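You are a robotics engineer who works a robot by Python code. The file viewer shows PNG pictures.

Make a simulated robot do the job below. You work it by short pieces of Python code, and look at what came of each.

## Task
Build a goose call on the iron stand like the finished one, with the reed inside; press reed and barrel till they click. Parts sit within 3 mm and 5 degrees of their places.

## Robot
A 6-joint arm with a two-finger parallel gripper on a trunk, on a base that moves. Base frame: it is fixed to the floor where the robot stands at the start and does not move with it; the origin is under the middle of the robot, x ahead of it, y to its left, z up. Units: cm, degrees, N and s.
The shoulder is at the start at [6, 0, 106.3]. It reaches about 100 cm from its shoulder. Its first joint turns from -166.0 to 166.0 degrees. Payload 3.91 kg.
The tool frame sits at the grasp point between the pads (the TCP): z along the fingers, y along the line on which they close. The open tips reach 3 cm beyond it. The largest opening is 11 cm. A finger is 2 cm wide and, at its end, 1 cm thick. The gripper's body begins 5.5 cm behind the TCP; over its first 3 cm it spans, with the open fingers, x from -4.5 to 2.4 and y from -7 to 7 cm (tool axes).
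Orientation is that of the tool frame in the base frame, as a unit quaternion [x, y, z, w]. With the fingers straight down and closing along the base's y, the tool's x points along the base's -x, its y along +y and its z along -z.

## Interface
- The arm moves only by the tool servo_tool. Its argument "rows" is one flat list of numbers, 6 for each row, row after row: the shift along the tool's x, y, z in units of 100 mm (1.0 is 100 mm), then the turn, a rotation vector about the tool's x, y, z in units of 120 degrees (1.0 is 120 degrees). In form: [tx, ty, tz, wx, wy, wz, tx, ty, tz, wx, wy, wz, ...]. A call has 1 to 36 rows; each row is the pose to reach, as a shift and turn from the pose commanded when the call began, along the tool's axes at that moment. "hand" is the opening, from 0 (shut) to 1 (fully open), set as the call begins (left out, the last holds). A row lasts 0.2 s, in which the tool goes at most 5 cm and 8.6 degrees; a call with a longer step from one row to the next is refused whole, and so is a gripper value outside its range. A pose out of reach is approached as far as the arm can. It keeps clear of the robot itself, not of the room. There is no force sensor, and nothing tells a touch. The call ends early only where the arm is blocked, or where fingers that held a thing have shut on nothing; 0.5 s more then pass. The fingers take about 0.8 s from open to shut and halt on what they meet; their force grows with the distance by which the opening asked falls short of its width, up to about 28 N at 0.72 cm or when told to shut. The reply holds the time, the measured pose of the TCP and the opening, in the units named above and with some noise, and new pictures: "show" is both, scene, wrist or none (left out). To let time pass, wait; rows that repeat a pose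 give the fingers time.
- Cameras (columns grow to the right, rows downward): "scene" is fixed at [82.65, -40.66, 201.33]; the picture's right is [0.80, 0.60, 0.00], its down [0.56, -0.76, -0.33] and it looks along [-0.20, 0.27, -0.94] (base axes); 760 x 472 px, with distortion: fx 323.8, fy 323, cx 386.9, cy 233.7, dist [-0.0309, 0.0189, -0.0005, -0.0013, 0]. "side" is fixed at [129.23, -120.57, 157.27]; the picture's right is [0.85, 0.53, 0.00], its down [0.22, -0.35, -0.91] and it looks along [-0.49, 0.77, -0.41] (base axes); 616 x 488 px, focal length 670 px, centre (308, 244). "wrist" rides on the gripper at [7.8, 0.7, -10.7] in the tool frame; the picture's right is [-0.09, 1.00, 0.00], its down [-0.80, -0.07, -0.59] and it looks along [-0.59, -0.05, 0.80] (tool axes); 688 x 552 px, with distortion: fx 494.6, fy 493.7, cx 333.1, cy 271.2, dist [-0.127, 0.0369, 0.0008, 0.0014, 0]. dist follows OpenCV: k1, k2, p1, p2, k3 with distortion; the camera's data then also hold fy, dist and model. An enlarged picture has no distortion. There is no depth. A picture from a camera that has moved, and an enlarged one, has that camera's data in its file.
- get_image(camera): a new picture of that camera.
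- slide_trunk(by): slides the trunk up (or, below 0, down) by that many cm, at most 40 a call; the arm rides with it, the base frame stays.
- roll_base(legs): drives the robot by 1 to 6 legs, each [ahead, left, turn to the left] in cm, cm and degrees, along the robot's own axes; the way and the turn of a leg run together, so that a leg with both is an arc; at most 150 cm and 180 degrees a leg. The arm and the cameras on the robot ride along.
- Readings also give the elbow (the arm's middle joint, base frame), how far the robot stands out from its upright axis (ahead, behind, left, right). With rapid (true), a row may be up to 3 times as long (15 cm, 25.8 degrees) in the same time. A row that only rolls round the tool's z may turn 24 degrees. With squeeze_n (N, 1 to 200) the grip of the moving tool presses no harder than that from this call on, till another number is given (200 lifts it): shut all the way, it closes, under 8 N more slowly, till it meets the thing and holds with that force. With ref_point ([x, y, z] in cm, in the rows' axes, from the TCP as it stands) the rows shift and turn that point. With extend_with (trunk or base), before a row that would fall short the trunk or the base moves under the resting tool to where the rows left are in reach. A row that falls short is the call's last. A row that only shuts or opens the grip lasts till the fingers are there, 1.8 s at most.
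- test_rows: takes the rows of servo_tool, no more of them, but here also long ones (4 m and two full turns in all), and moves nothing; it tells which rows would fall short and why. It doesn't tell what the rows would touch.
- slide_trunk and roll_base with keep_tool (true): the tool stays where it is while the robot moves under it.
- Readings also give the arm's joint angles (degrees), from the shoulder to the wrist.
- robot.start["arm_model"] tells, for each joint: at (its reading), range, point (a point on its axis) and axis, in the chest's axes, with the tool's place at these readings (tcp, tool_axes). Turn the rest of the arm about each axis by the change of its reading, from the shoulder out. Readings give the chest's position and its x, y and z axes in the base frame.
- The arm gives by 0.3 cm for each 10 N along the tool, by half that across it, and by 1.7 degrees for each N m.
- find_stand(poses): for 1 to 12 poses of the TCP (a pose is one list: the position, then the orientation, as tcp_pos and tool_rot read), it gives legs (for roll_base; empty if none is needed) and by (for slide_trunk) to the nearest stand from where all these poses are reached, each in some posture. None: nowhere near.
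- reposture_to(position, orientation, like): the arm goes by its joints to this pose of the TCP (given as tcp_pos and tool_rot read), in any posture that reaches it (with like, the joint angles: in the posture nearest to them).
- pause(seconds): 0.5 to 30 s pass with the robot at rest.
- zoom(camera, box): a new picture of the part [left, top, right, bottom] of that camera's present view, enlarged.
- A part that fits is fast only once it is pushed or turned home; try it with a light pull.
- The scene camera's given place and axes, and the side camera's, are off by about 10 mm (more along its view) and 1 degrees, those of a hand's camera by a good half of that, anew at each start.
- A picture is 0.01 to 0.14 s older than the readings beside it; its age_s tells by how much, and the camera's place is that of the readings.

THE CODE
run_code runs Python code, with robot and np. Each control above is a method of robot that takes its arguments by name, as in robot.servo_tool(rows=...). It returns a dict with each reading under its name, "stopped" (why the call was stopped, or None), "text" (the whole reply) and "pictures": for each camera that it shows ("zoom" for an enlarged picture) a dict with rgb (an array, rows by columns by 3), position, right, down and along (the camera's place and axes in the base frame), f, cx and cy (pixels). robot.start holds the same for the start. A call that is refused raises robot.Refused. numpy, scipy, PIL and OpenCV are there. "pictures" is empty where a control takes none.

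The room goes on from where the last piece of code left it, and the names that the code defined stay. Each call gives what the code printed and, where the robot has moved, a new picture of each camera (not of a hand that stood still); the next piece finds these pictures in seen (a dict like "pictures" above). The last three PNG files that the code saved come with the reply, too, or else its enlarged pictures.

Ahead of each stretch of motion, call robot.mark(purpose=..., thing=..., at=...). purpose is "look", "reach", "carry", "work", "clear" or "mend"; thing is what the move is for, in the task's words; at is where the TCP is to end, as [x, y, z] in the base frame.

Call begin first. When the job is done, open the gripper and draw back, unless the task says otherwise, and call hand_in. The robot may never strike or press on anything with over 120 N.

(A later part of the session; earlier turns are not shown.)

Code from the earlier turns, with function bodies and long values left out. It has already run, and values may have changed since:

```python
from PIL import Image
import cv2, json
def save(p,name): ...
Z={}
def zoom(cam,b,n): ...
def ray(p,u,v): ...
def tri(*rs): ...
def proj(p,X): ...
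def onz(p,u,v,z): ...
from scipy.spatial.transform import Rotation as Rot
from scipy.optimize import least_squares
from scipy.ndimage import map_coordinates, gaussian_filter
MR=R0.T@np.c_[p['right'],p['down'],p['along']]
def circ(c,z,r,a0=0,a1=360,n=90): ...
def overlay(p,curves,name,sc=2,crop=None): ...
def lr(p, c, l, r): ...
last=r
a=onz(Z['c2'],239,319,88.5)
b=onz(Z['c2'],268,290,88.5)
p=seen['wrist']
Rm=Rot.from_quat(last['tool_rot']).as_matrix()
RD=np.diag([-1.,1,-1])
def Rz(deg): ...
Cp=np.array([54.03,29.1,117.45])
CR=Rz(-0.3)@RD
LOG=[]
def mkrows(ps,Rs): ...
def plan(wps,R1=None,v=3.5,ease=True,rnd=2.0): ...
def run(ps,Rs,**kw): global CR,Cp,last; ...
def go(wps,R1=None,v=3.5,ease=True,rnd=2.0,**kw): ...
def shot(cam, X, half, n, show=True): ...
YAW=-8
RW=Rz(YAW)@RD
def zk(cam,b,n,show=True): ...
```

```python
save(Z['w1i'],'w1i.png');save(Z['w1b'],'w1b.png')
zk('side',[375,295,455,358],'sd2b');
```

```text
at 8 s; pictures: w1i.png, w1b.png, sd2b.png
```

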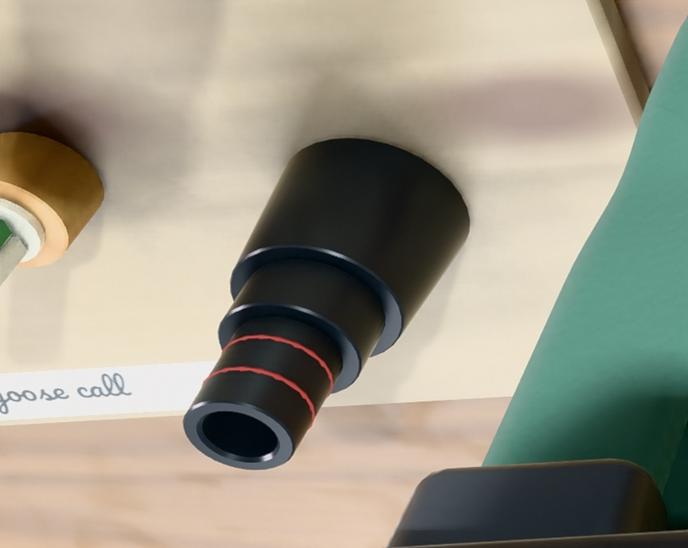

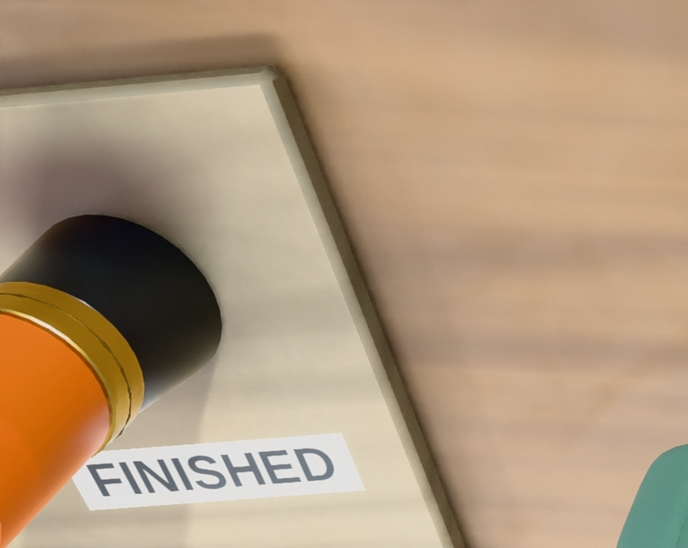

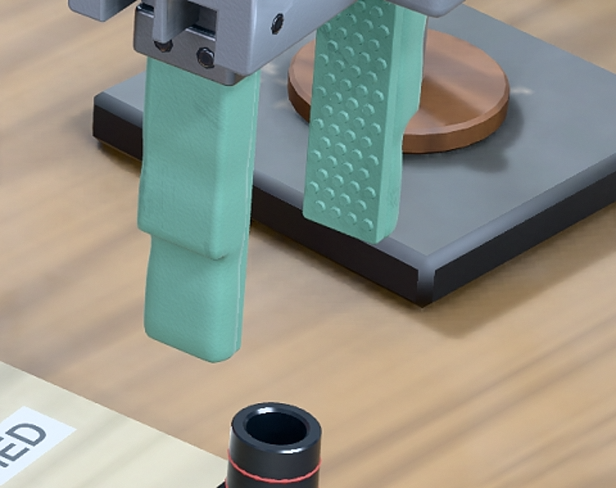

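```python
for n in Z:
    if 'cam' not in Z[n]:
        Z[n]['cam']={'s':'side','c':'scene','w':'wrist'}[n[0]];Z[n]['k']=-1
MT0=np.array([7.8,0.7,-10.7])
MR0=Rot.from_matrix(np.array([MR]+[Rot.from_quat(LOG[Z[n]['k']]['r']['tool_rot']).as_matrix().T@np.c_[Z[n]['right'],Z[n]['down'],Z[n]['along']] for n in('w1','w2')])).mean().as_matrix()
def rv(x): return Rot.from_rotvec(np.radians(x)).as_matrix()
PAR={};PRI={}
def par(n,v,s=None):
    PAR[n]=np.atleast_1d(np.array(v,float))
    if s is not None: PRI[n]=(PAR[n].copy(),np.ones(len(PAR[n]))*s)
    elif n in PRI: del PRI[n]
par('side',np.zeros(6),1.);par('scene',np.zeros(6),1.);par('wrist',np.zeros(6),0.6)
par('fing',[1,0.04,3],np.array([.03,.04,.03]))
def tool(k,P=PAR):
    if k==-1: p_,R_=np.array([29.33,38.48,117.33]),RD
    else: p_,R_=LOG[k]['Cp'],LOG[k]['CR']
    e=P.get('k%d'%k,np.zeros(6))
    return p_+e[:3],rv(e[3:])@R_
def needk(k):
    if 'k%d'%k not in PAR: par('k%d'%k,np.zeros(6),np.array([.04]*3+[.1]*3)*(4 if k==-1 else 1))
def cam(n,P=PAR):
    z=Z[n];e=P[z['cam']]
    if z['cam']=='wrist':
        p_,R_=tool(z['k'],P);pos=p_+R_@(MT0+e[:3]);M=R_@rv(e[3:])@MR0
    else:
        pos=z['position']+e[:3];M=rv(e[3:])@np.c_[z['right'],z['down'],z['along']]
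    return dict(position=pos,right=M[:,0],down=M[:,1],along=M[:,2],f=z['f'],cx=z['cx'],cy=z['cy'],rgb=z['rgb'])
OBS=[]  # (tag,pic,fn(P,cam)->residuals)
def optn(name,n,uv,s=1.5):
    if Z[n]['cam']=='wrist': needk(Z[n]['k'])
    OBS.append((name,n,lambda P,c:(proj(c,P[name][:3])[0]-uv)/s))
def ofing(n,sx,sy,op,uv,s=2):
    k=Z[n]['k'];needk(k)
    def f(P,c):
        p_,R_=tool(k,P);w,e,t=P['fing']
        return (proj(c,p_+R_@[sx*w,sy*(op/2+e),t])[0]-uv)/s
    OBS.append(('fing',n,f))
def solve(free=None,obs=None,verbose=False):
    global COV
    obs=OBS if obs is None else obs
    names=list(PAR) if free is None else free
    ix=np.cumsum([0]+[len(PAR[n]) for n in names])
    def un(x):
        P=dict(PAR);P.update({n:x[ix[i]:ix[i+1]] for i,n in enumerate(names)});return P
    def res(x):
        P=un(x);cs={n:cam(n,P) for n in set(o[1] for o in obs) if n}
        rr=np.concatenate([np.atleast_1d(f(P,cs.get(n))) for _,n,f in obs])
        rr=np.sign(rr)*np.sqrt(2*4*(np.sqrt(1+rr**2/4)-1))
        return np.concatenate([rr]+[(P[n]-PRI[n][0])/PRI[n][1] for n in names if n in PRI])
    s=least_squares(res,np.concatenate([PAR[n] for n in names]),x_scale='jac',max_nfev=30)
    PAR.update(un(s.x));sd=np.sqrt(np.diag(np.linalg.pinv(s.jac.T@s.jac)))
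    COV={n:sd[ix[i]:ix[i+1]] for i,n in enumerate(names)}
    if verbose:
        for t,n,f in obs:
            e=np.atleast_1d(f(PAR,cam(n) if n else None))
            if np.sqrt(np.mean(e**2))>1.3: print('  big',t,n,e.round(1)[:4])
    print('cost',round(s.cost,1),len(s.fun))
def show(*ns):
    for n in (ns or PAR): print(n,PAR[n].round(3),COV.get(n,np.zeros(1)).round(3))
ofing('w0a',1,-1,11.01,(417,127));ofing('w0a',-1,-1,11.01,(490,329))
ofing('w0b',1,1,11.01,(176,95));ofing('w0b',-1,1,11.01,(148,311))
ofing('w1l',1,-1,5.54,(284,176),3);ofing('w1l',-1,-1,5.54,(352,462),3);ofing('w1r',1,1,5.54,(246,149),3)
ofing('sd2b',1,1,5.54,(303,218));ofing('sd2b',-1,1,5.54,(376,245));ofing('sd2b',-1,-1,5.54,(241,349),3)
ofing('sd1',1,1,5.54,(322,291),1.5);ofing('sd1',-1,1,5.54,(364,304),1.5);ofing('sd1',-1,-1,5.54,(286,346))
ofing('s7',1,1,11.01,(336,404),1.5);ofing('s7',-1,1,11.01,(366,409),1.5);ofing('s7',-1,-1,11.01,(263,445))
D=dict(
 p_ins=[('s3',412,83),('c2',517,145),('w2',366.5,399),('w1i',238,435),('sd2b',276,425)],
 p_bar=[('s4',439,105),('c3',479,324)],
 p_band=[('s4',153,220),('c3',268,130)],
 p_fin=[('s5',299,67),('c4',185,364)],
 p_pin=[('s2',325,119),('c4',503,140),('w1',370,348)],
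 p_col=[('s3',196,343),('c2',266,319),('w2r',338,277)],
 l1=[('s3',31,178),('w1b',68,455),('c1',355,249)],
 l2=[('s3',78,199),('w1b',90,511),('c1',365,259)],
 l3=[('s3',231,86),('w1b',366,490),('c4',290,426)],
 l4=[('s3',184,66),('w1b',342,433),('c4',268,405)],
)
for k,v in D.items():
    par(k,tri(*[ray(cam(n),u,w) for n,u,w in v])[0])
    for n,u,w in v: optn(k,n,(u,w),4 if n=='w2r' else 1.2)
solve(verbose=True);show()
```

```text
big l1 s3 [2.  0.2]
cost 11.4 129
side [-0.367  0.296  0.379 -0.041 -0.136 -0.058] [0.299 0.346 0.4   0.164 0.201 0.093]
scene [-0.247  0.043  0.208  0.175  0.35  -0.514] [0.598 0.616 0.348 0.32  0.305 0.145]
wrist [0.596 0.199 0.49  0.37  0.255 0.45 ] [0.059 0.053 0.067 0.166 0.223 0.102]
fing [0.981 0.069 2.999] [0.008 0.017 0.03 ]
k-1 [-0.034 -0.026 -0.021 -0.109  0.022  0.035] [0.134 0.15  0.134 0.346 0.396 0.353]
k0 [-0.007 -0.008  0.018 -0.061  0.017 -0.042] [0.035 0.038 0.035 0.093 0.096 0.087]
k1 [ 0.01   0.009 -0.018  0.032 -0.019 -0.005] [0.037 0.038 0.037 0.098 0.097 0.097]
p_ins [ 91.516 -26.922  92.065] [0.047 0.045 0.062]
p_bar [ 84.417 -40.369  93.399] [0.07  0.078 0.096]
p_band [ 76.511 -39.674  86.803] [0.082 0.083 0.116]
p_fin [ 77.916 -23.202  97.621] [0.073 0.091 0.092]
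p_pin [84.43  -2.301 90.088] [0.055 0.051 0.074]
p_col [ 89.11  -33.603  87.392] [0.06  0.062 0.08 ]
l1 [ 81.169 -27.243  85.581] [0.063 0.063 0.078]
l2 [ 82.695 -27.599  85.699] [0.062 0.063 0.077]
l3 [ 83.727 -20.614  85.688] [0.059 0.053 0.072]
l4 [ 82.161 -20.386  85.659] [0.059 0.053 0.073]
at 8 s; pictures: none, as the robot has not moved
```

```python
def edges(n,X,w=6,sig=1.0,mode='abs',minmag=4,c=None):
    c=c or cam(n);uv=proj(c,X);t=np.gradient(uv,axis=0);t/=np.linalg.norm(t,axis=1)[:,None];nn=np.c_[t[:,1],-t[:,0]]
    im=gaussian_filter(Z[n]['rgb'].astype(float),(sig,sig,0));s=np.arange(-w,w+.01,.25);out=[]
    H,W=im.shape[:2]
    for q,m in zip(uv,nn):
        L=q+s[:,None]*m
        if L.min()<1 or L[:,0].max()>W-2 or L[:,1].max()>H-2: continue
        v=np.array([map_coordinates(im[...,j],[L[:,1],L[:,0]],order=1) for j in range(3)])
        if mode=='red': g=gaussian_filter(v[0]-(v[1]+v[2])/2,2)
        elif mode=='dark': g=255-gaussian_filter(v.mean(0),2)
        else: g=gaussian_filter(np.linalg.norm(np.gradient(v,axis=1),axis=0)*4,2)
        i=np.argmax(g)
        if 1<i<len(s)-2 and g[i]>minmag: out.append(L[i])
    return np.array(out).reshape(-1,2)
def cres(c,E,ctr,r,R=np.eye(3)):
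    d=c['along']+np.outer((E[:,0]-c['cx'])/c['f'],c['right'])+np.outer((E[:,1]-c['cy'])/c['f'],c['down'])
    o=(c['position']-ctr)@R;d=d@R
    Q=o+d*(-o[2]/d[:,2])[:,None];a=np.arctan2(Q[:,1],Q[:,0])
    pt=lambda a:ctr+np.c_[r*np.cos(a),r*np.sin(a),0*a]@R.T
    u=proj(c,pt(a));t=proj(c,pt(a+.01))-u;t/=np.linalg.norm(t,axis=1)[:,None]
    return (E-u)[:,0]*t[:,1]-(E-u)[:,1]*t[:,0]
EDG={}
def ocirc(tag,n,g,arcs=((0,360),),w=5,mode='abs',step=8,s=0.5,obs=None,minmag=4):
    # g(P)->(centre, radius[, R])
    if Z[n]['cam']=='wrist': needk(Z[n]['k'])
    G=g(PAR);R=G[2] if len(G)>2 else np.eye(3)
    E=np.vstack([edges(n,G[0]+circ((0,0),0,G[1],a,b,max(3,int((b-a)/step)))@R.T,w,mode=mode,minmag=minmag) for a,b in arcs])
    if len(E)<3: print('few edges',tag,n);return
    EDG.setdefault(n,{})[tag]=(E,g)
    sc=s*np.sqrt(max(1,len(E)/4))
    L=OBS if obs is None else obs
    L[:]=[o for o in L if not(o[0]==tag and o[1]==n)]
    L.append((tag,n,lambda P,c:cres(c,E,*g(P))/sc))
def view(ns,name,size=520):
    tiles=[]
    for n in ns:
        c=cam(n);U=[]
        for E,g in EDG[n].values():
            G=g(PAR);R=G[2] if len(G)>2 else np.eye(3);U.append(proj(c,G[0]+circ((0,0),0,G[1],n=60)@R.T))
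        U=np.vstack(U);m=(U.min(0)+U.max(0))/2;h=(U.max(0)-U.min(0)).max()/2+15;k=size/(2*h)
        A=np.array([[k,0,size/2-k*m[0]],[0,k,size/2-k*m[1]]])
        im=cv2.warpAffine(np.ascontiguousarray(c['rgb']),A,(size,size),flags=cv2.INTER_CUBIC)
        for pts,col in((U,(0,255,255)),(np.vstack([e for e,_ in EDG[n].values()]),(255,0,255))):
            for q in pts@A[:,:2].T+A[:,2]: cv2.circle(im,tuple(int(round(x)) for x in q),1,col,-1)
        tiles.append(im)
    nc=min(3,len(tiles))
    while len(tiles)%nc: tiles.append(0*tiles[0])
    Image.fromarray(np.vstack([np.hstack(tiles[i:i+nc]) for i in range(0,len(tiles),nc)])).save(name)
def G(pn,cn): return lambda P:(P[pn][:3]+[0,0,P[cn][0]],P[cn][1])
# insert profile: (height from its top, radius)
par('i_top',[-0.03,1.0],np.array([.01,.1]));par('i_o1',[-0.8,1.02],.2);par('i_o2',[-1.55,1.02],.2);par('i_bot',[-6.3,1.97],.3);par('i_sh',[-3.55,1.7],.3);par('i_mid',[-2.25,1.36],.3)
par('s_top',[0,0.48],np.array([.005,.1]));par('s_disc',[-3.1,2.98],.3)
ocirc('i_top','w2',G('p_ins','i_top'),[(-95,75)]);ocirc('i_top','w1i',G('p_ins','i_top'),[(-130,40)]);ocirc('i_top','s3',G('p_ins','i_top'),[(30,195)]);ocirc('i_top','sd2b',G('p_ins','i_top'),[(30,195)])
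for o in('i_o1','i_o2'):
    ocirc(o,'w2',G('p_ins',o),[(100,235)],w=9,mode='red');ocirc(o,'w1i',G('p_ins',o),[(60,200)],w=9,mode='red');ocirc(o,'s3',G('p_ins',o),[(-140,0)],w=9,mode='red')
ocirc('i_bot','w2',G('p_ins','i_bot'),[(100,235)],w=9);ocirc('i_bot','w1i',G('p_ins','i_bot'),[(50,210)],w=9);ocirc('i_bot','s3',G('p_ins','i_bot'),[(-150,15)],w=9);ocirc('i_bot','c2',G('p_ins','i_bot'),[(130,330)],w=7)
for n in('w1','c4'): ocirc('s_top',n,G('p_pin','s_top'),w=3,s=1)
ocirc('s_disc','w1',G('p_pin','s_disc'),[(-70,70)],w=4,s=1);ocirc('s_disc','s2',G('p_pin','s_disc'),[(25,85),(135,195)],w=4,s=1);ocirc('s_disc','c4',G('p_pin','s_disc'),[(0,180)],w=4,s=1)
solve(verbose=True);show('side','scene','wrist','k0','k1','p_ins','p_pin','i_top','i_o1','i_o2','i_bot','s_top','s_disc')
view(['w2','w1i','s3','c2','w1','s2'],'v.png')
```

```text
big p_ins w2 [-0.4  2.3]
  big l1 s3 [2.6 0.2]
cost 27.7 542
side [-0.24   0.232  0.524 -0.091 -0.102 -0.043] [0.201 0.243 0.227 0.087 0.088 0.081]
scene [ 0.024 -0.388  0.155  0.407  0.501 -0.592] [0.362 0.411 0.243 0.205 0.177 0.101]
wrist [0.59  0.156 0.447 0.232 0.356 0.387] [0.037 0.03  0.051 0.086 0.107 0.081]
k0 [-0.004 -0.021  0.032 -0.05  -0.043 -0.067] [0.034 0.037 0.034 0.081 0.087 0.079]
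k1 [ 0.007  0.023 -0.034  0.045  0.043 -0.002] [0.035 0.037 0.035 0.081 0.086 0.096]
p_ins [ 91.537 -26.919  92.037] [0.04  0.039 0.054]
p_pin [84.447 -2.288 90.084] [0.04  0.04  0.061]
i_top [-0.027  1.016] [0.009 0.006]
i_o1 [-0.782  1.043] [0.014 0.008]
i_o2 [-1.586  1.051] [0.014 0.007]
i_bot [-6.366  1.995] [0.019 0.008]
s_top [0.    0.522] [0.005 0.012]
s_disc [-3.018  2.935] [0.052 0.026]
at 8 s; pictures: v.png
```

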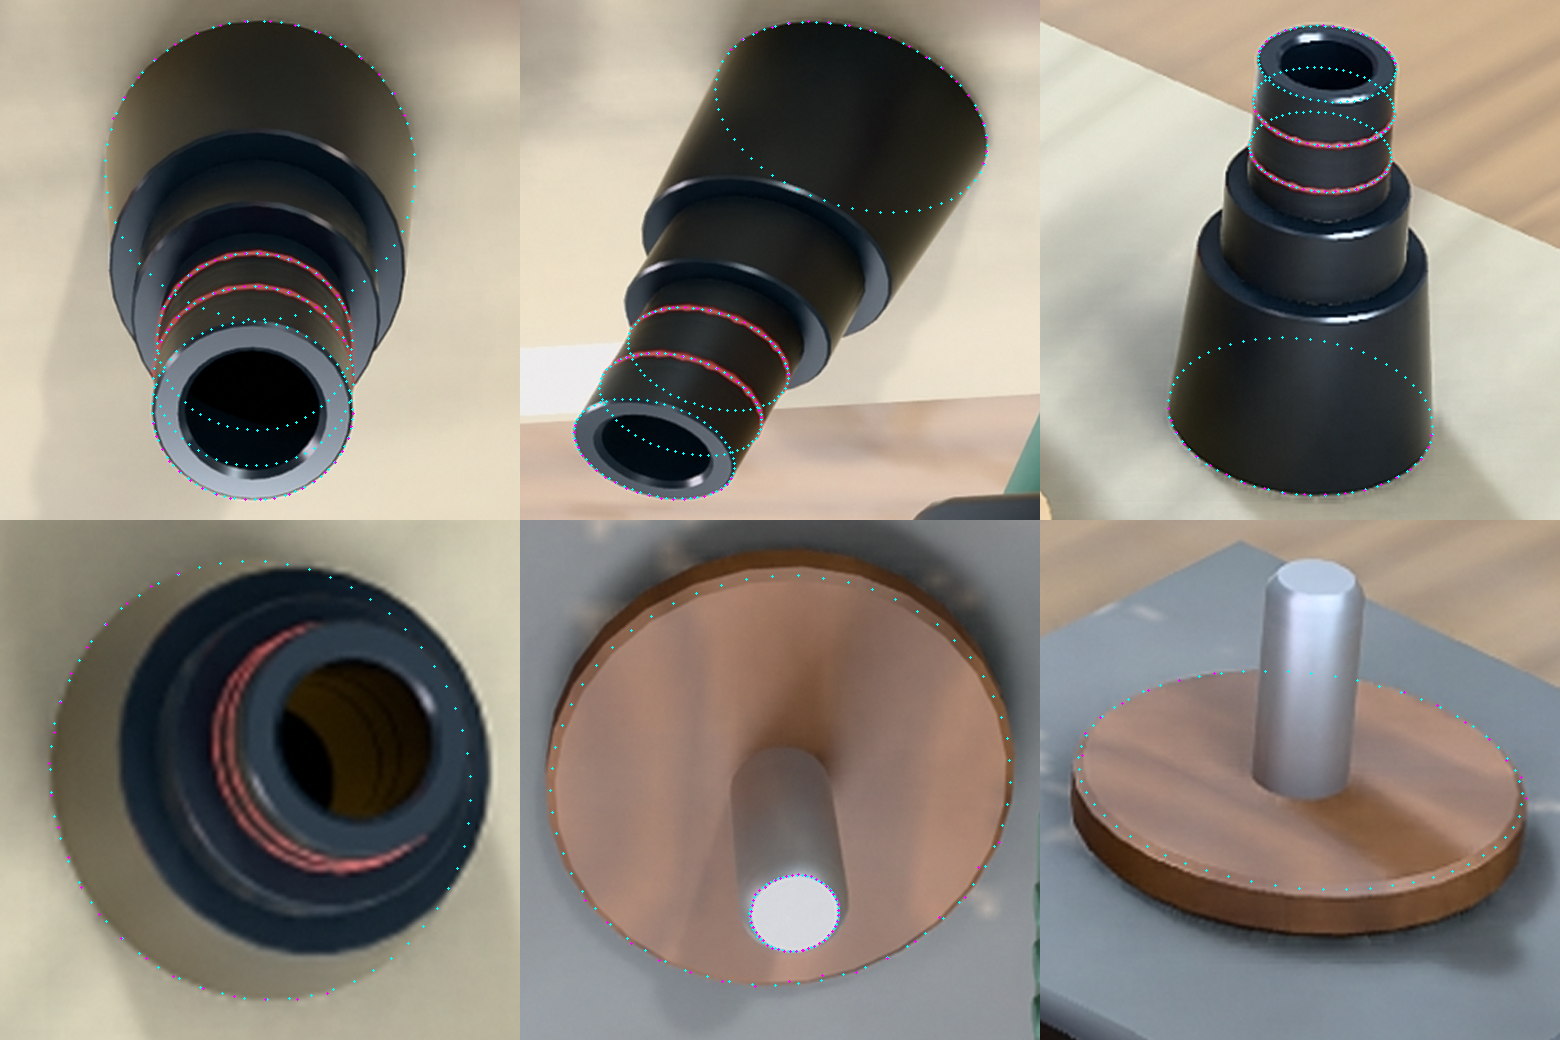

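```python
def grip(h,n=1,**kw): return run([Cp.copy()]*n,[CR.copy()]*n,hand=h,**kw)
gi=np.array([91.53,-26.93,93.05])
robot.mark(purpose="reach",thing="black insert of the goose call",at=gi.tolist())
go([gi+[0,0,3],gi],v=2.0,hand=0.36)
shot('wrist',gi-[0,0,3],130,'w3',False);zk('wrist',[0,60,240,300],'w3r',False);shot('side',gi-[0,0,3],45,'sd3',False)
grip(0)
shot('wrist',gi-[0,0,3],130,'w4');shot('side',gi-[0,0,3],45,'sd4');
```

```text
t 9.4 cmd [ 91.53 -26.93  93.05] read [91.51, -27.03, 93.49] d [-0.02 -0.1   0.44] drot [-0.11  0.12 -0.02] open 3.96 stopped None q [10.2, 56.2, 0.0, 59.9, -0.1, 63.9, -2.4] chest [24.67, -9.17, 106.3]
t 10.2 cmd [ 91.53 -26.93  93.05] read [91.55, -26.99, 93.51] d [ 0.02 -0.06  0.46] drot [0.01 0.11 0.09] open 1.98 stopped None q [10.1, 56.2, 0.0, 59.8, -0.1, 64.0, -2.4] chest [24.67, -9.17, 106.3]
at 10 s; pictures: scene, wrist, side, w4.png, sd4.png
```

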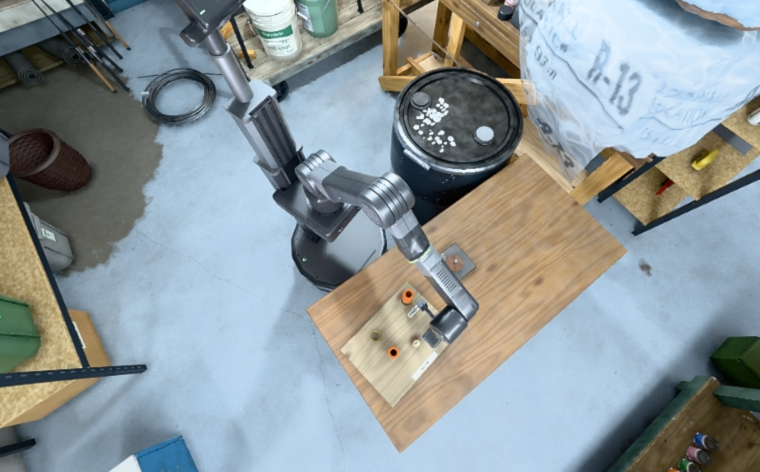

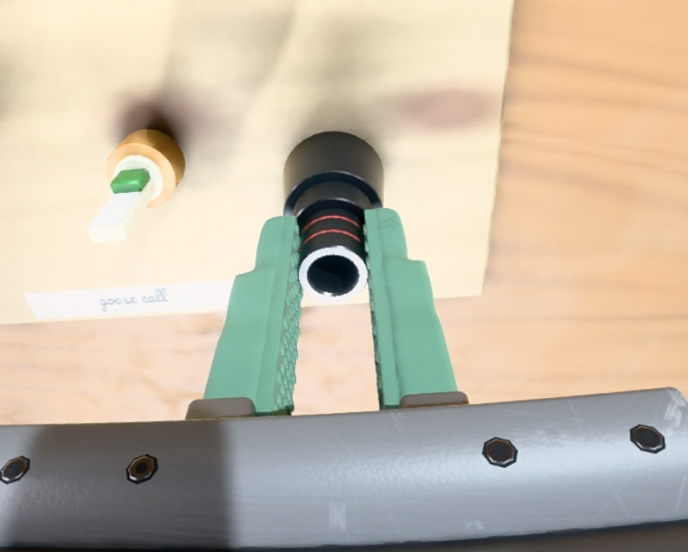

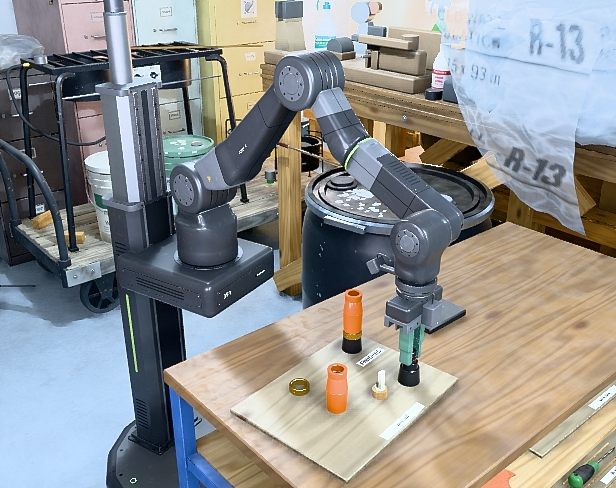

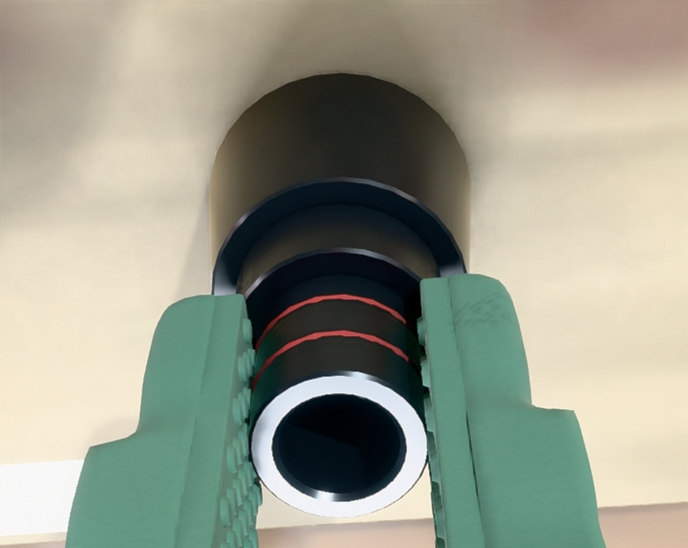

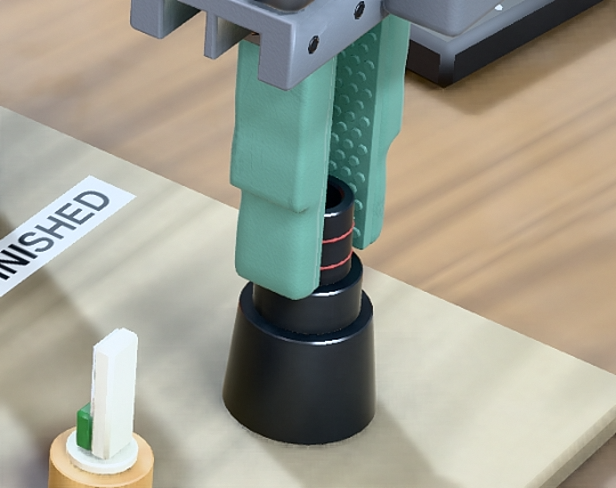

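```python
def loosek(k,sp=.3,sr=.2):
    d=np.array(LOG[k]['r']['tcp_pos'])-LOG[k]['Cp']-[0,-.1,.15]
    par('k%d'%k,np.r_[d,0,0,0],np.array([sp]*3+[sr]*3))
loosek(2);loosek(3)
def ins_w(n,g=lambda c:G('p_ins',c),w=8,obs=None,top=(-80,60),bot=(100,240),orr=(125,220)):
    ocirc('i_top',n,g('i_top'),[top],w=w,obs=obs)
    for o in('i_o1','i_o2'): ocirc(o,n,g(o),[orr],w=w+3,mode='red',obs=obs)
    ocirc('i_bot',n,g('i_bot'),[bot],w=w,obs=obs)
for w in (14,5):
    ins_w('w3',w=w);ins_w('w4',w=w)
    solve(['k2','k3'])
show('k2','k3')
for k,n,op in((2,'sd3',3.96),(3,'sd4',1.98)):
    p_,R_=tool(k);w,e,t=PAR['fing']
    overlay(cam(n),[np.array([p_+R_@[x*w,sy*(op/2+e),t] for x in np.linspace(-1,1,9) for sy in(-1,1)]),circ(PAR['p_ins'],85.67,2)],n+'o.png',crop=[200,150,420,460],sc=3)
view(['w3','w4'],'v.png')
for n in('w1','w2','w3','w4'): print(n,Z[n]['position']-LOG[Z[n]['k']]['CR']@MT0-LOG[Z[n]['k']]['Cp'])
```

```text
cost 464.9 610
cost 256.9 597
k2 [-0.684  0.152  1.014 -0.431 -2.09   0.   ] [0.018 0.009 0.021 0.092 0.09  0.2  ]
k3 [-0.639  0.175  1.017 -0.469 -2.003 -0.   ] [0.018 0.009 0.022 0.091 0.091 0.2  ]
w1 [ 0.0367 -0.1787  0.13  ]
w2 [-0.0833  0.0313  0.18  ]
w3 [-0.0933 -0.0887  0.3   ]
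w4 [-0.0533 -0.0587  0.33  ]
at 10 s; pictures: sd3o.png, sd4o.png, v.png
```

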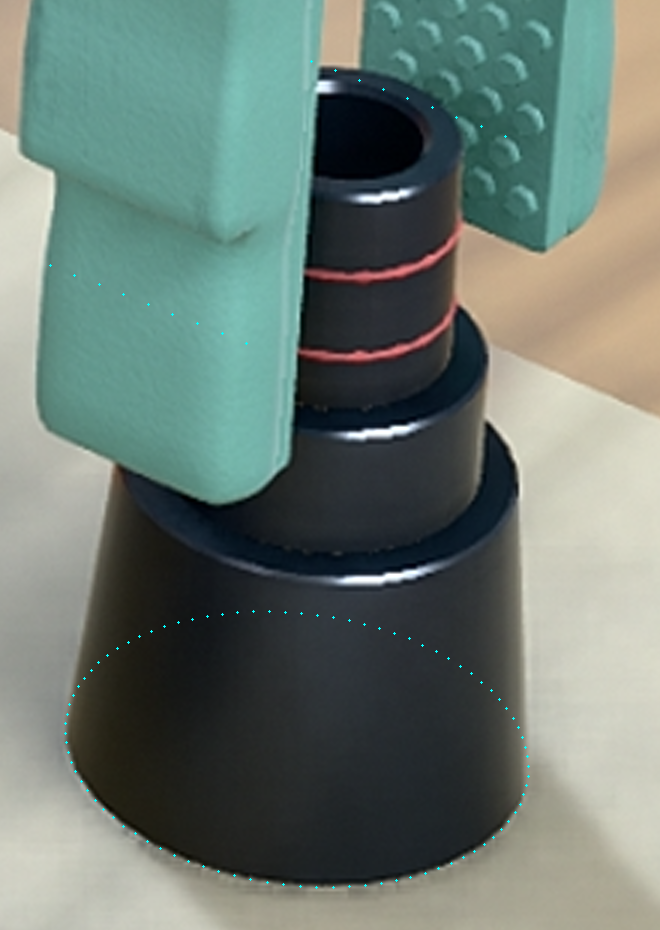

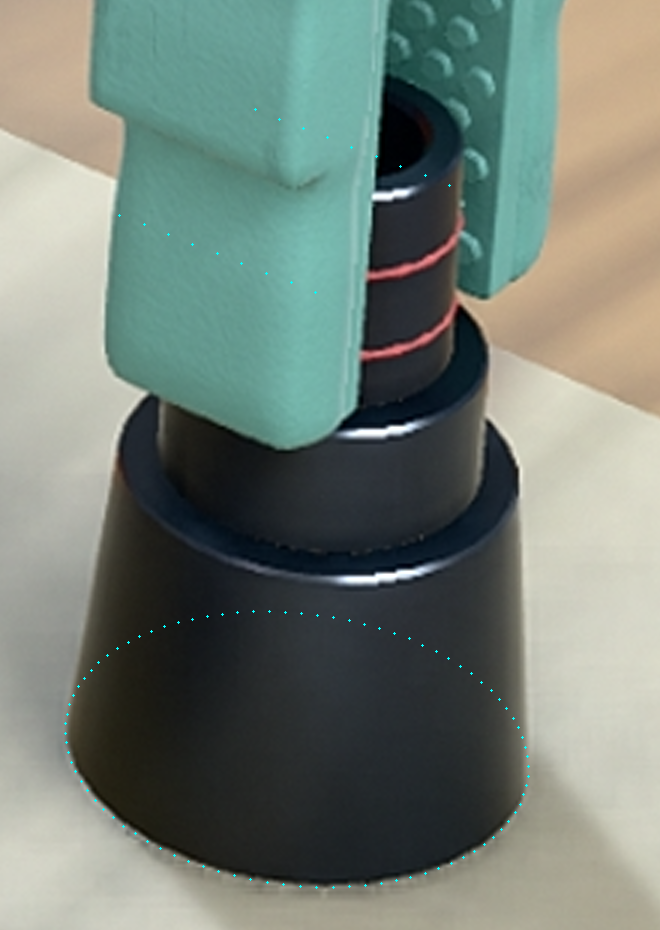

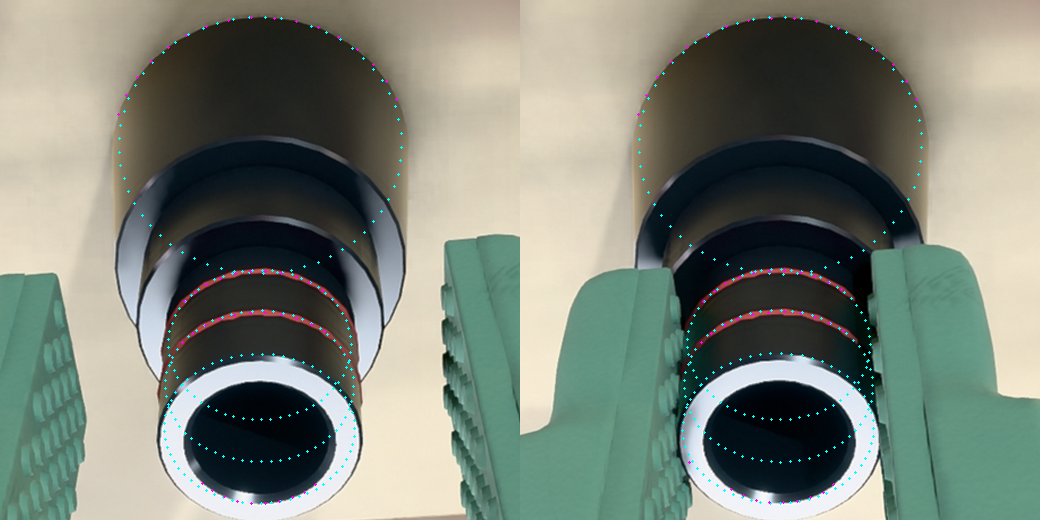

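```python
OBS[:]=[o for o in OBS if o[1] not in('w3','w4')];EDG.pop('w3');EDG.pop('w4')
for k in(2,3): par('k%d'%k,np.zeros(6),np.array([.15]*3+[.12]*3))
ofing('sd3',-1,1,3.96,(382.3,233.7),1.5);ofing('sd3',-1,-1,3.96,(296.3,305),3)
ofing('sd4',-1,1,1.98,(363,249),1.5);ofing('sd4',-1,-1,1.98,(318.7,287.3),3)
solve(['k2','k3']);show('k2','k3')
print(proj(cam('w4'),PAR['p_ins']))
optn('p_ins','w4',(339,443),3);optn('p_ins','w3',(339+Z['w3']['cx']-Z['w4']['cx'],443+Z['w3']['cy']-Z['w4']['cy']),3)
solve(['k2','k3']);show('k2','k3')
for w in (8,4):
    ins_w('w3',w=w);ins_w('w4',w=w)
    solve(['k2','k3'])
show('k2','k3')
view(['w3','w4'],'v.png')
```

```text
cost 23.9 507
k2 [-0.058  0.032  0.078  0.005  0.001  0.002] [0.055 0.118 0.088 0.12  0.12  0.119]
k3 [-0.043  0.056  0.103  0.005 -0.     0.002] [0.055 0.118 0.088 0.12  0.12  0.12 ]
[[335.3176 450.675 ]]
cost 25.3 511
k2 [-0.009 -0.014  0.137 -0.006  0.011  0.002] [0.029 0.031 0.035 0.119 0.12  0.119]
k3 [-0.006 -0.003  0.157  0.001  0.005  0.002] [0.028 0.03  0.034 0.12  0.12  0.12 ]
cost 48.0 623
cost 44.6 622
k2 [-0.098  0.01   0.156  0.001 -0.053 -0.011] [0.011 0.005 0.015 0.063 0.066 0.119]
k3 [-0.072  0.028  0.179  0.003 -0.041 -0.005] [0.011 0.005 0.015 0.063 0.066 0.12 ]
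at 10 s; pictures: v.png
```

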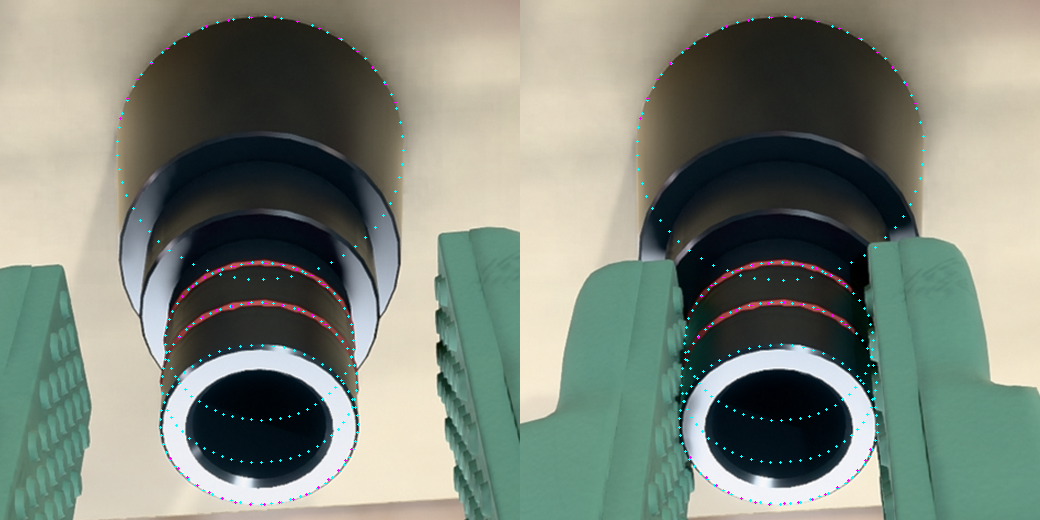

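```python
for k in(0,1,2,3): PRI['k%d'%k]=(np.zeros(6),np.array([.08]*3+[.1]*3))
solve();show('wrist','k0','k1','k2','k3','p_ins','p_pin','p_col')
pin=PAR['p_pin'].copy()
p_,R_=tool(3);off=PAR['p_ins']-p_;print('in hand',off)
tx,ty=pin[:2]-off[:2]
robot.mark(purpose="carry",thing="black insert onto the iron stand",at=[float(tx),float(ty),94.5])
go([Cp+[0,0,5],[tx,ty,100.3],[tx,ty,98.2]],v=3.8,rnd=3)
shot('wrist',Cp-[0,0,5.5],140,'w5');shot('side',Cp-[0,0,6],48,'sd5');shot('scene',pin,32,'sc5');
```

```text
cost 42.9 677
wrist [0.603 0.139 0.403 0.186 0.404 0.343] [0.034 0.024 0.046 0.062 0.094 0.078]
k0 [ 0.024 -0.049 -0.001  0.007 -0.015 -0.042] [0.051 0.061 0.05  0.078 0.082 0.08 ]
k1 [ 0.054  0.022 -0.125  0.017  0.036  0.006] [0.044 0.043 0.044 0.072 0.074 0.096]
k2 [-0.045  0.009  0.049 -0.02  -0.011 -0.003] [0.043 0.043 0.045 0.071 0.074 0.1  ]
k3 [-0.019  0.027  0.073 -0.016 -0.003 -0.   ] [0.043 0.043 0.045 0.071 0.074 0.1  ]
p_ins [ 91.567 -26.917  91.968] [0.044 0.043 0.055]
p_pin [84.466 -2.282 90.03 ] [0.049 0.058 0.066]
p_col [ 89.121 -33.585  87.281] [0.051 0.054 0.068]
in hand [ 0.0565 -0.0139 -1.1554]
t 12.8 cmd [84.41 -2.27 98.2 ] read [84.26, -2.04, 99.53] d [-0.15  0.23  1.33] drot [-0.11  0.12 -0.02] open 0.0 stopped stopped in row 12: the held thing left the tool; the commanded pose is now the measured one q [-14.7, 41.4, 0.0, 77.4, -0.2, 61.3, 22.5] chest [24.68, -8.96, 106.36]
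at 13 s; pictures: scene, wrist, side, w5.png, sd5.png, sc5.png
```

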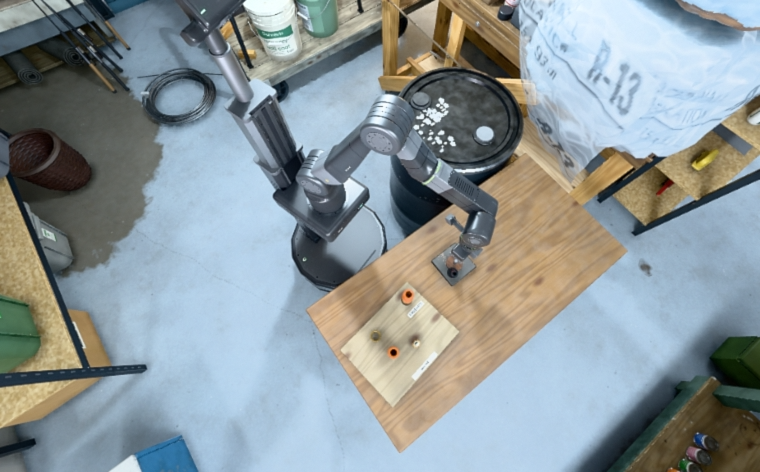

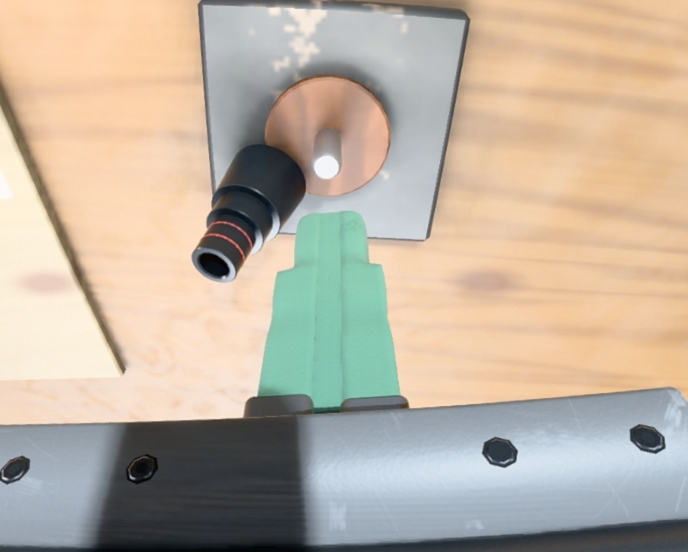

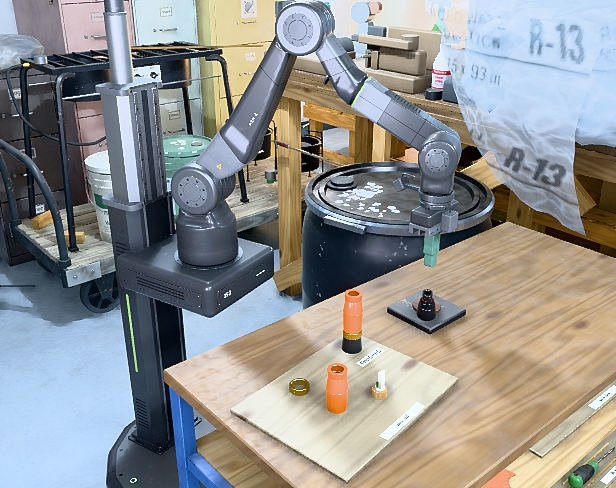

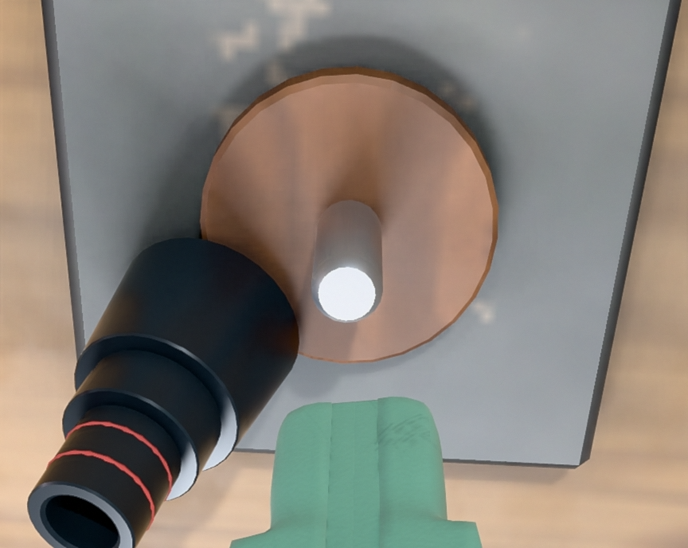

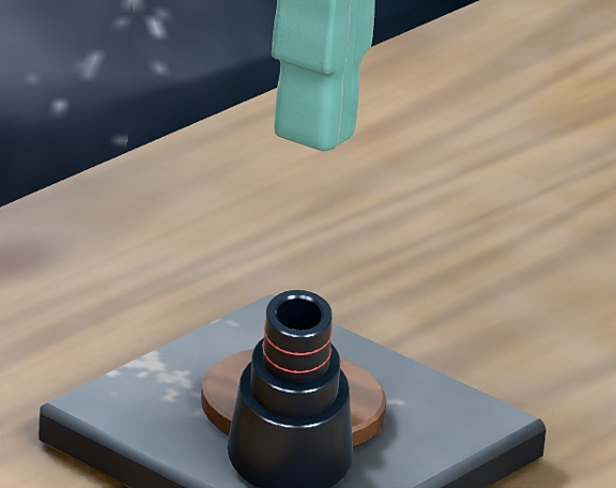

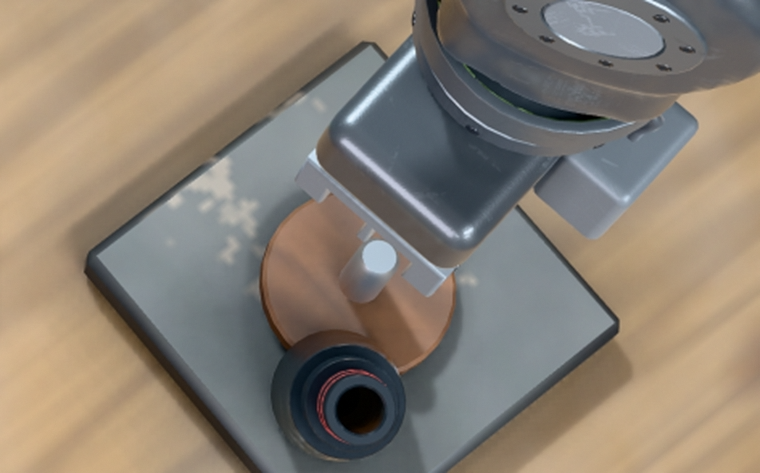

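```python
print(last['text'])
print(Z['w5']['position']-CR@MT0)
Cp=np.array([84.3,-2.0,99.3]);LOG[-1]['Cp']=Cp.copy();k=len(LOG)-1
par('k%d'%k,np.zeros(6),np.array([.3]*3+[.15]*3))
zk('wrist',[170,110,400,295],'w6');zk('side',[388,268,468,331],'sd6');zk('scene',[425,250,483,286],'sc6')
for n in('w6','sd6','sc6','sc5','w5'): print(n,proj(cam(n),PAR['p_pin']))
```

```text
time: 12.8
tcp_pos: [84.26, -2.04, 99.53]
tool_rot: [0.07, 0.998, -0.001, -0.001]
opening: 0.0
joint angles: [-14.7, 41.4, 0.0, 77.4, -0.2, 61.3, 22.5]
elbow: [54.41, -2.92, 141.98]
joints allow a turn about the tool's z of: [150.0, -190.0]
trunk travel left (down, up): [-47.8, 6.2]
robot x, y, heading: [24.39, -9.25, -0.4]
stands out: [64.5, 28.0, 28.0, 28.0]
chest position: [24.68, -8.96, 106.36]
chest axes: [[1.0, -0.0053, -0.0015], [0.0053, 1.0, -0.0006], [0.0015, 0.0006, 1.0]]
stopped in row 12: the held thing left the tool; the commanded pose is now the measured one
[84.4867 -1.9387 99.55  ]
w6 [[472.736  171.2199]]
sd6 [[306.6936 187.6706]]
sc6 [[403.944  141.4986]]
sc5 [[377.8561 256.6281]]
w5 [[350.0681 289.0721]]
at 13 s; pictures: w6.png, sd6.png, sc6.png
```

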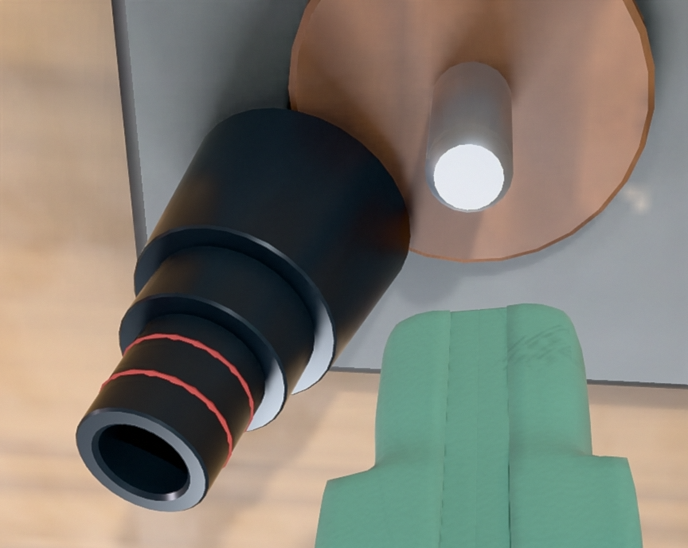

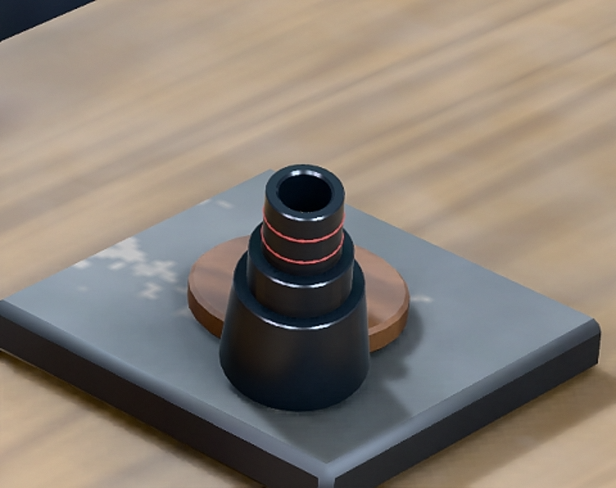

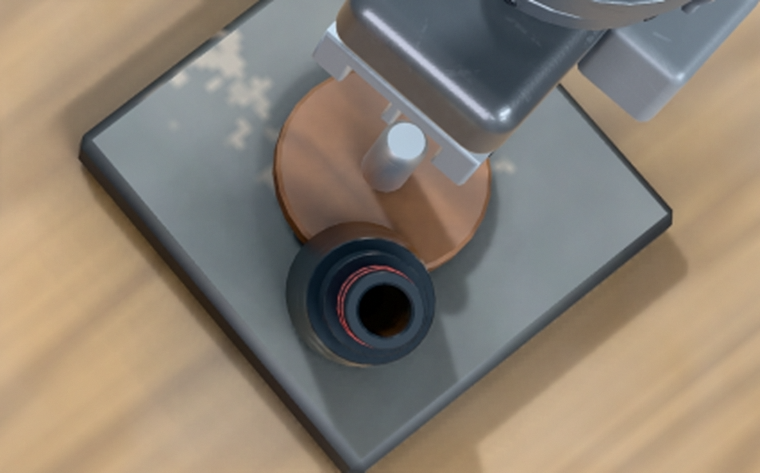

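```python
k=len(LOG)-1
optn('p_pin','w6',(468.5,176),1.5);optn('p_pin','sc6',(405.5,141.5),1.5)
ofing('sd5',-1,1,0,(340,145.5),3)
solve(['k%d'%k])
ocirc('s_top','w6',G('p_pin','s_top'),w=4,s=1);ocirc('s_top','sc6',G('p_pin','s_top'),w=3,s=1)
ocirc('s_disc','w5',G('p_pin','s_disc'),[(-20,70)],w=5,s=1)
par('t_ins',np.r_[tri(ray(cam('w6'),142,459),ray(cam('sd6'),305,191),ray(cam('sc6'),385,309))[0],9,5])
def GT(pn):
    def mk(cn):
        def g(P):
            R=rv([P[pn][3],P[pn][4],0]);return P[pn][:3]+R@[0,0,P[cn][0]],P[cn][1],R
        return g
    return mk
g=GT('t_ins')
for w in(10,5):
    ins_w('w6',g,w=w,top=(-110,40),bot=(70,200),orr=(70,200))
    ins_w('sd6',g,w=w,top=(30,195),bot=(-145,10),orr=(-135,0))
    ocirc('i_bot','sc6',g('i_bot'),[(110,280)],w=w)
    solve(['t_ins'])
solve(verbose=True);show('wrist','k%d'%k,'t_ins','p_pin','s_disc')
view(['w6','sd6','sc6'],'v.png')
```

```text
cost 37.7 622
few edges i_bot w6
cost 430.1 831
few edges i_bot w6
cost 216.2 826
  big p_ins w2 [-0.4  2.2]
  big l1 s3 [2.7 0.2]
  big p_ins w3 [0.5 2.6]
  big fing sd5 [ 0.2 -2.6]
  big i_o1 w6 [1.  1.6 2.5 2.6]
  big i_o2 w6 [-3.7 -2.9 -2.  -1.4]
  big i_top sd6 [-0.  -0.2 -0.4 -1. ]
  big i_bot sd6 [-2.1  3.5 -1.2  3.3]
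  big i_bot sc6 [ 0.8  9.3 -7.4 -0.6]
cost 189.0 899
wrist [0.599 0.146 0.405 0.205 0.414 0.358] [0.032 0.023 0.046 0.061 0.089 0.078]
k4 [-0.087  0.101  0.063 -0.185 -0.011 -0.031] [0.052 0.061 0.062 0.132 0.131 0.127]
t_ins [86.427 -7.556 92.959 11.815  6.052] [0.044 0.051 0.056 0.197 0.151]
p_pin [84.443 -2.287 90.107] [0.048 0.056 0.065]
s_disc [-3.093  2.949] [0.047 0.022]
at 13 s; pictures: v.png
```

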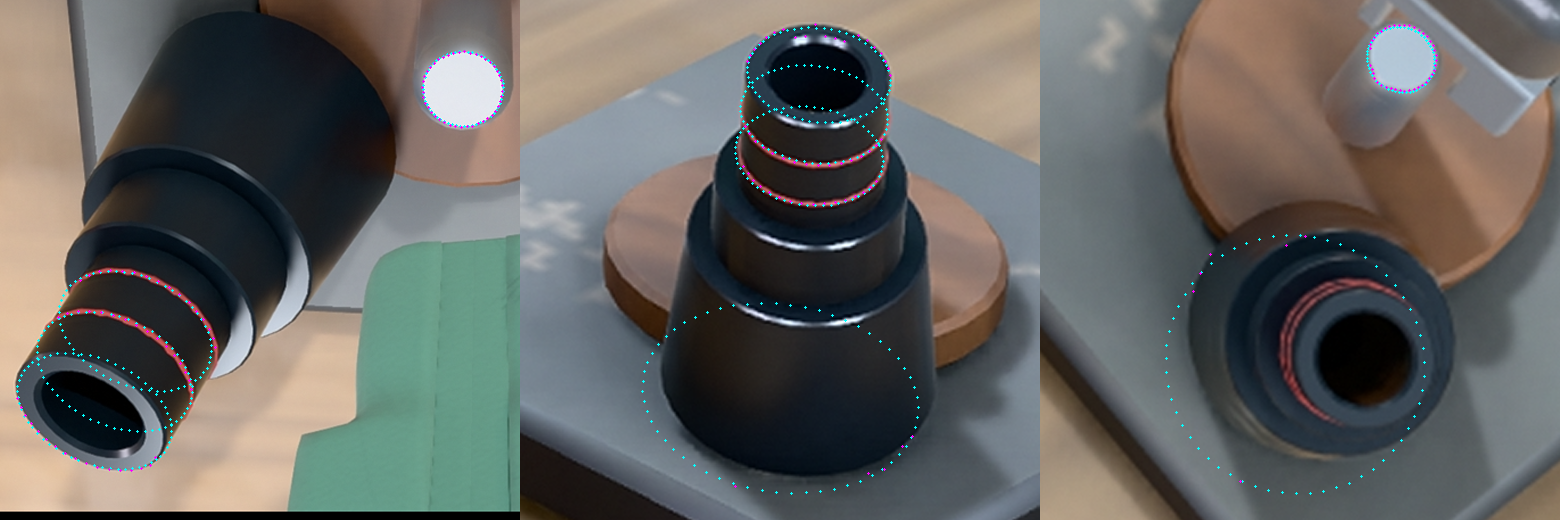

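```python
OBS[:]=[o for o in OBS if not(o[1] in('w6','sd6','sc6') and o[0].startswith('i_'))]
solve()
top=tri(ray(cam('w6'),142,459),ray(cam('sd6'),305,191),ray(cam('sc6'),385,309));bot=tri(ray(cam('sd6'),294,359),ray(cam('sc6'),357,294))
print(top,bot);a=top[0]-bot[0];print(np.linalg.norm(a));a/=np.linalg.norm(a)
par('t_ins',np.r_[top[0],np.degrees([-a[1],a[0]])]);print(PAR['t_ins'])
for w in(12,6,4):
    ins_w('w6',g,w=w,top=(-110,40),bot=(70,200),orr=(70,200))
    ins_w('sd6',g,w=min(w,4),top=(30,195),bot=(-145,10),orr=(-135,0))
    ocirc('i_bot','sc6',g('i_bot'),[(110,230)],w=min(w,5))
    solve(['t_ins'])
solve(verbose=True);show('wrist','k%d'%k,'t_ins','p_pin','s_disc')
view(['w6','sd6','sc6'],'v.png')
```

```text
cost 50.0 787
(array([86.3837, -7.4835, 92.9115]), [0.04, 0.01, 0.04]) (array([85.7754, -5.6366, 86.7338]), [0.01, 0.01])
6.4764531860553465
[86.3837 -7.4835 92.9115 16.3388  5.3813]
cost 104.0 863
cost 50.1 863
cost 50.1 863
  big p_ins w2 [-0.4  2.4]
  big l1 s3 [2.5 0.2]
  big p_ins w3 [0.5 2.6]
cost 54.5 936
wrist [0.598 0.138 0.407 0.185 0.411 0.34 ] [0.031 0.023 0.046 0.061 0.087 0.077]
k4 [-0.009  0.07  -0.118 -0.008 -0.014  0.043] [0.051 0.061 0.054 0.12  0.115 0.124]
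t_ins [86.402 -7.535 92.934 17.154  5.609] [0.044 0.051 0.055 0.127 0.127]
p_pin [84.472 -2.283 90.038] [0.047 0.056 0.063]
s_disc [-3.013  2.92 ] [0.044 0.021]
at 13 s; pictures: v.png
```

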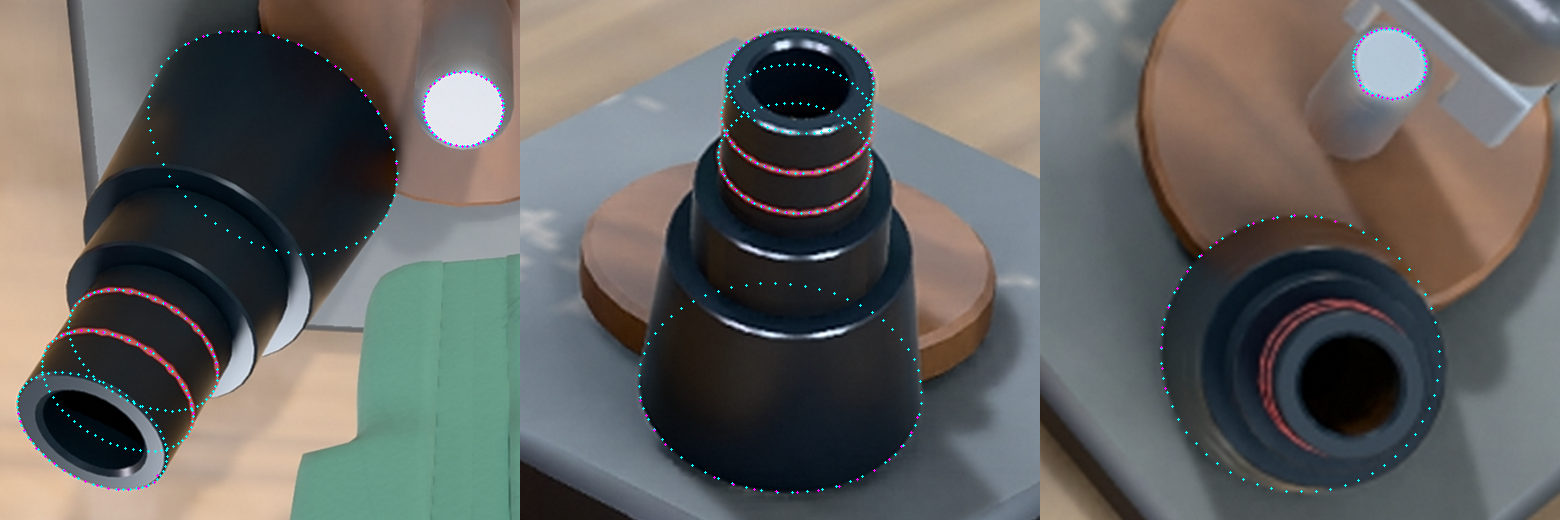

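```python
Cp=np.array([84.3,-1.92,99.22])
ROFF=np.array([0,.09,-.3])
def stopk(sp=.07):
    k=len(LOG)-1;p=robot.get_image(camera='wrist')['pictures']['wrist']
    m=(np.array(LOG[k]['r']['tcp_pos'])+p['position']-LOG[k]['CR']@MT0)/2+ROFF-LOG[k]['Cp']
    par('k%d'%k,np.r_[m*.7,0,0,0],np.array([sp]*3+[.12]*3));print('k',k,'by readings',m.round(2));return k
t=PAR['t_ins'];Rt=rv([t[3],t[4],0]);ax=Rt[:,2];top=t[:3].copy()
gp=top-0.36*ax
robot.mark(purpose="mend",thing="black insert that slipped onto the stand",at=gp.tolist())
ps1,Rs1=plan([top+4.6*ax],Rt@RW,v=2.5)
ps=list(ps1)+[top+d*ax for d in(3.7,2.4,1.1,0.1,-0.36)];Rs=Rs1+[Rt@RW]*5
print(robot.test_rows(rows=mkrows(ps,Rs))['text'])
run(ps,Rs,hand=0.41)
k=stopk()
shot('wrist',top-1.5*ax,150,'w7');shot('side',top-2*ax,45,'sd7')
print(proj(cam('w7'),top))
```

```text
every row is in reach
t 15.4 cmd [86.37 -7.43 92.59] read [86.52, -7.77, 92.81] d [ 0.15 -0.34  0.22] drot [-0.25  0.26 -0.08] open 4.52 stopped None q [-1.8, 51.3, 0.0, 69.5, 18.7, 65.7, 0.9] chest [24.68, -9.04, 106.28]
k 5 by readings [ 0.09 -0.23 -0.06]
[[334.9636 426.1155]]
at 15 s; pictures: scene, wrist, side, w7.png, sd7.png
```

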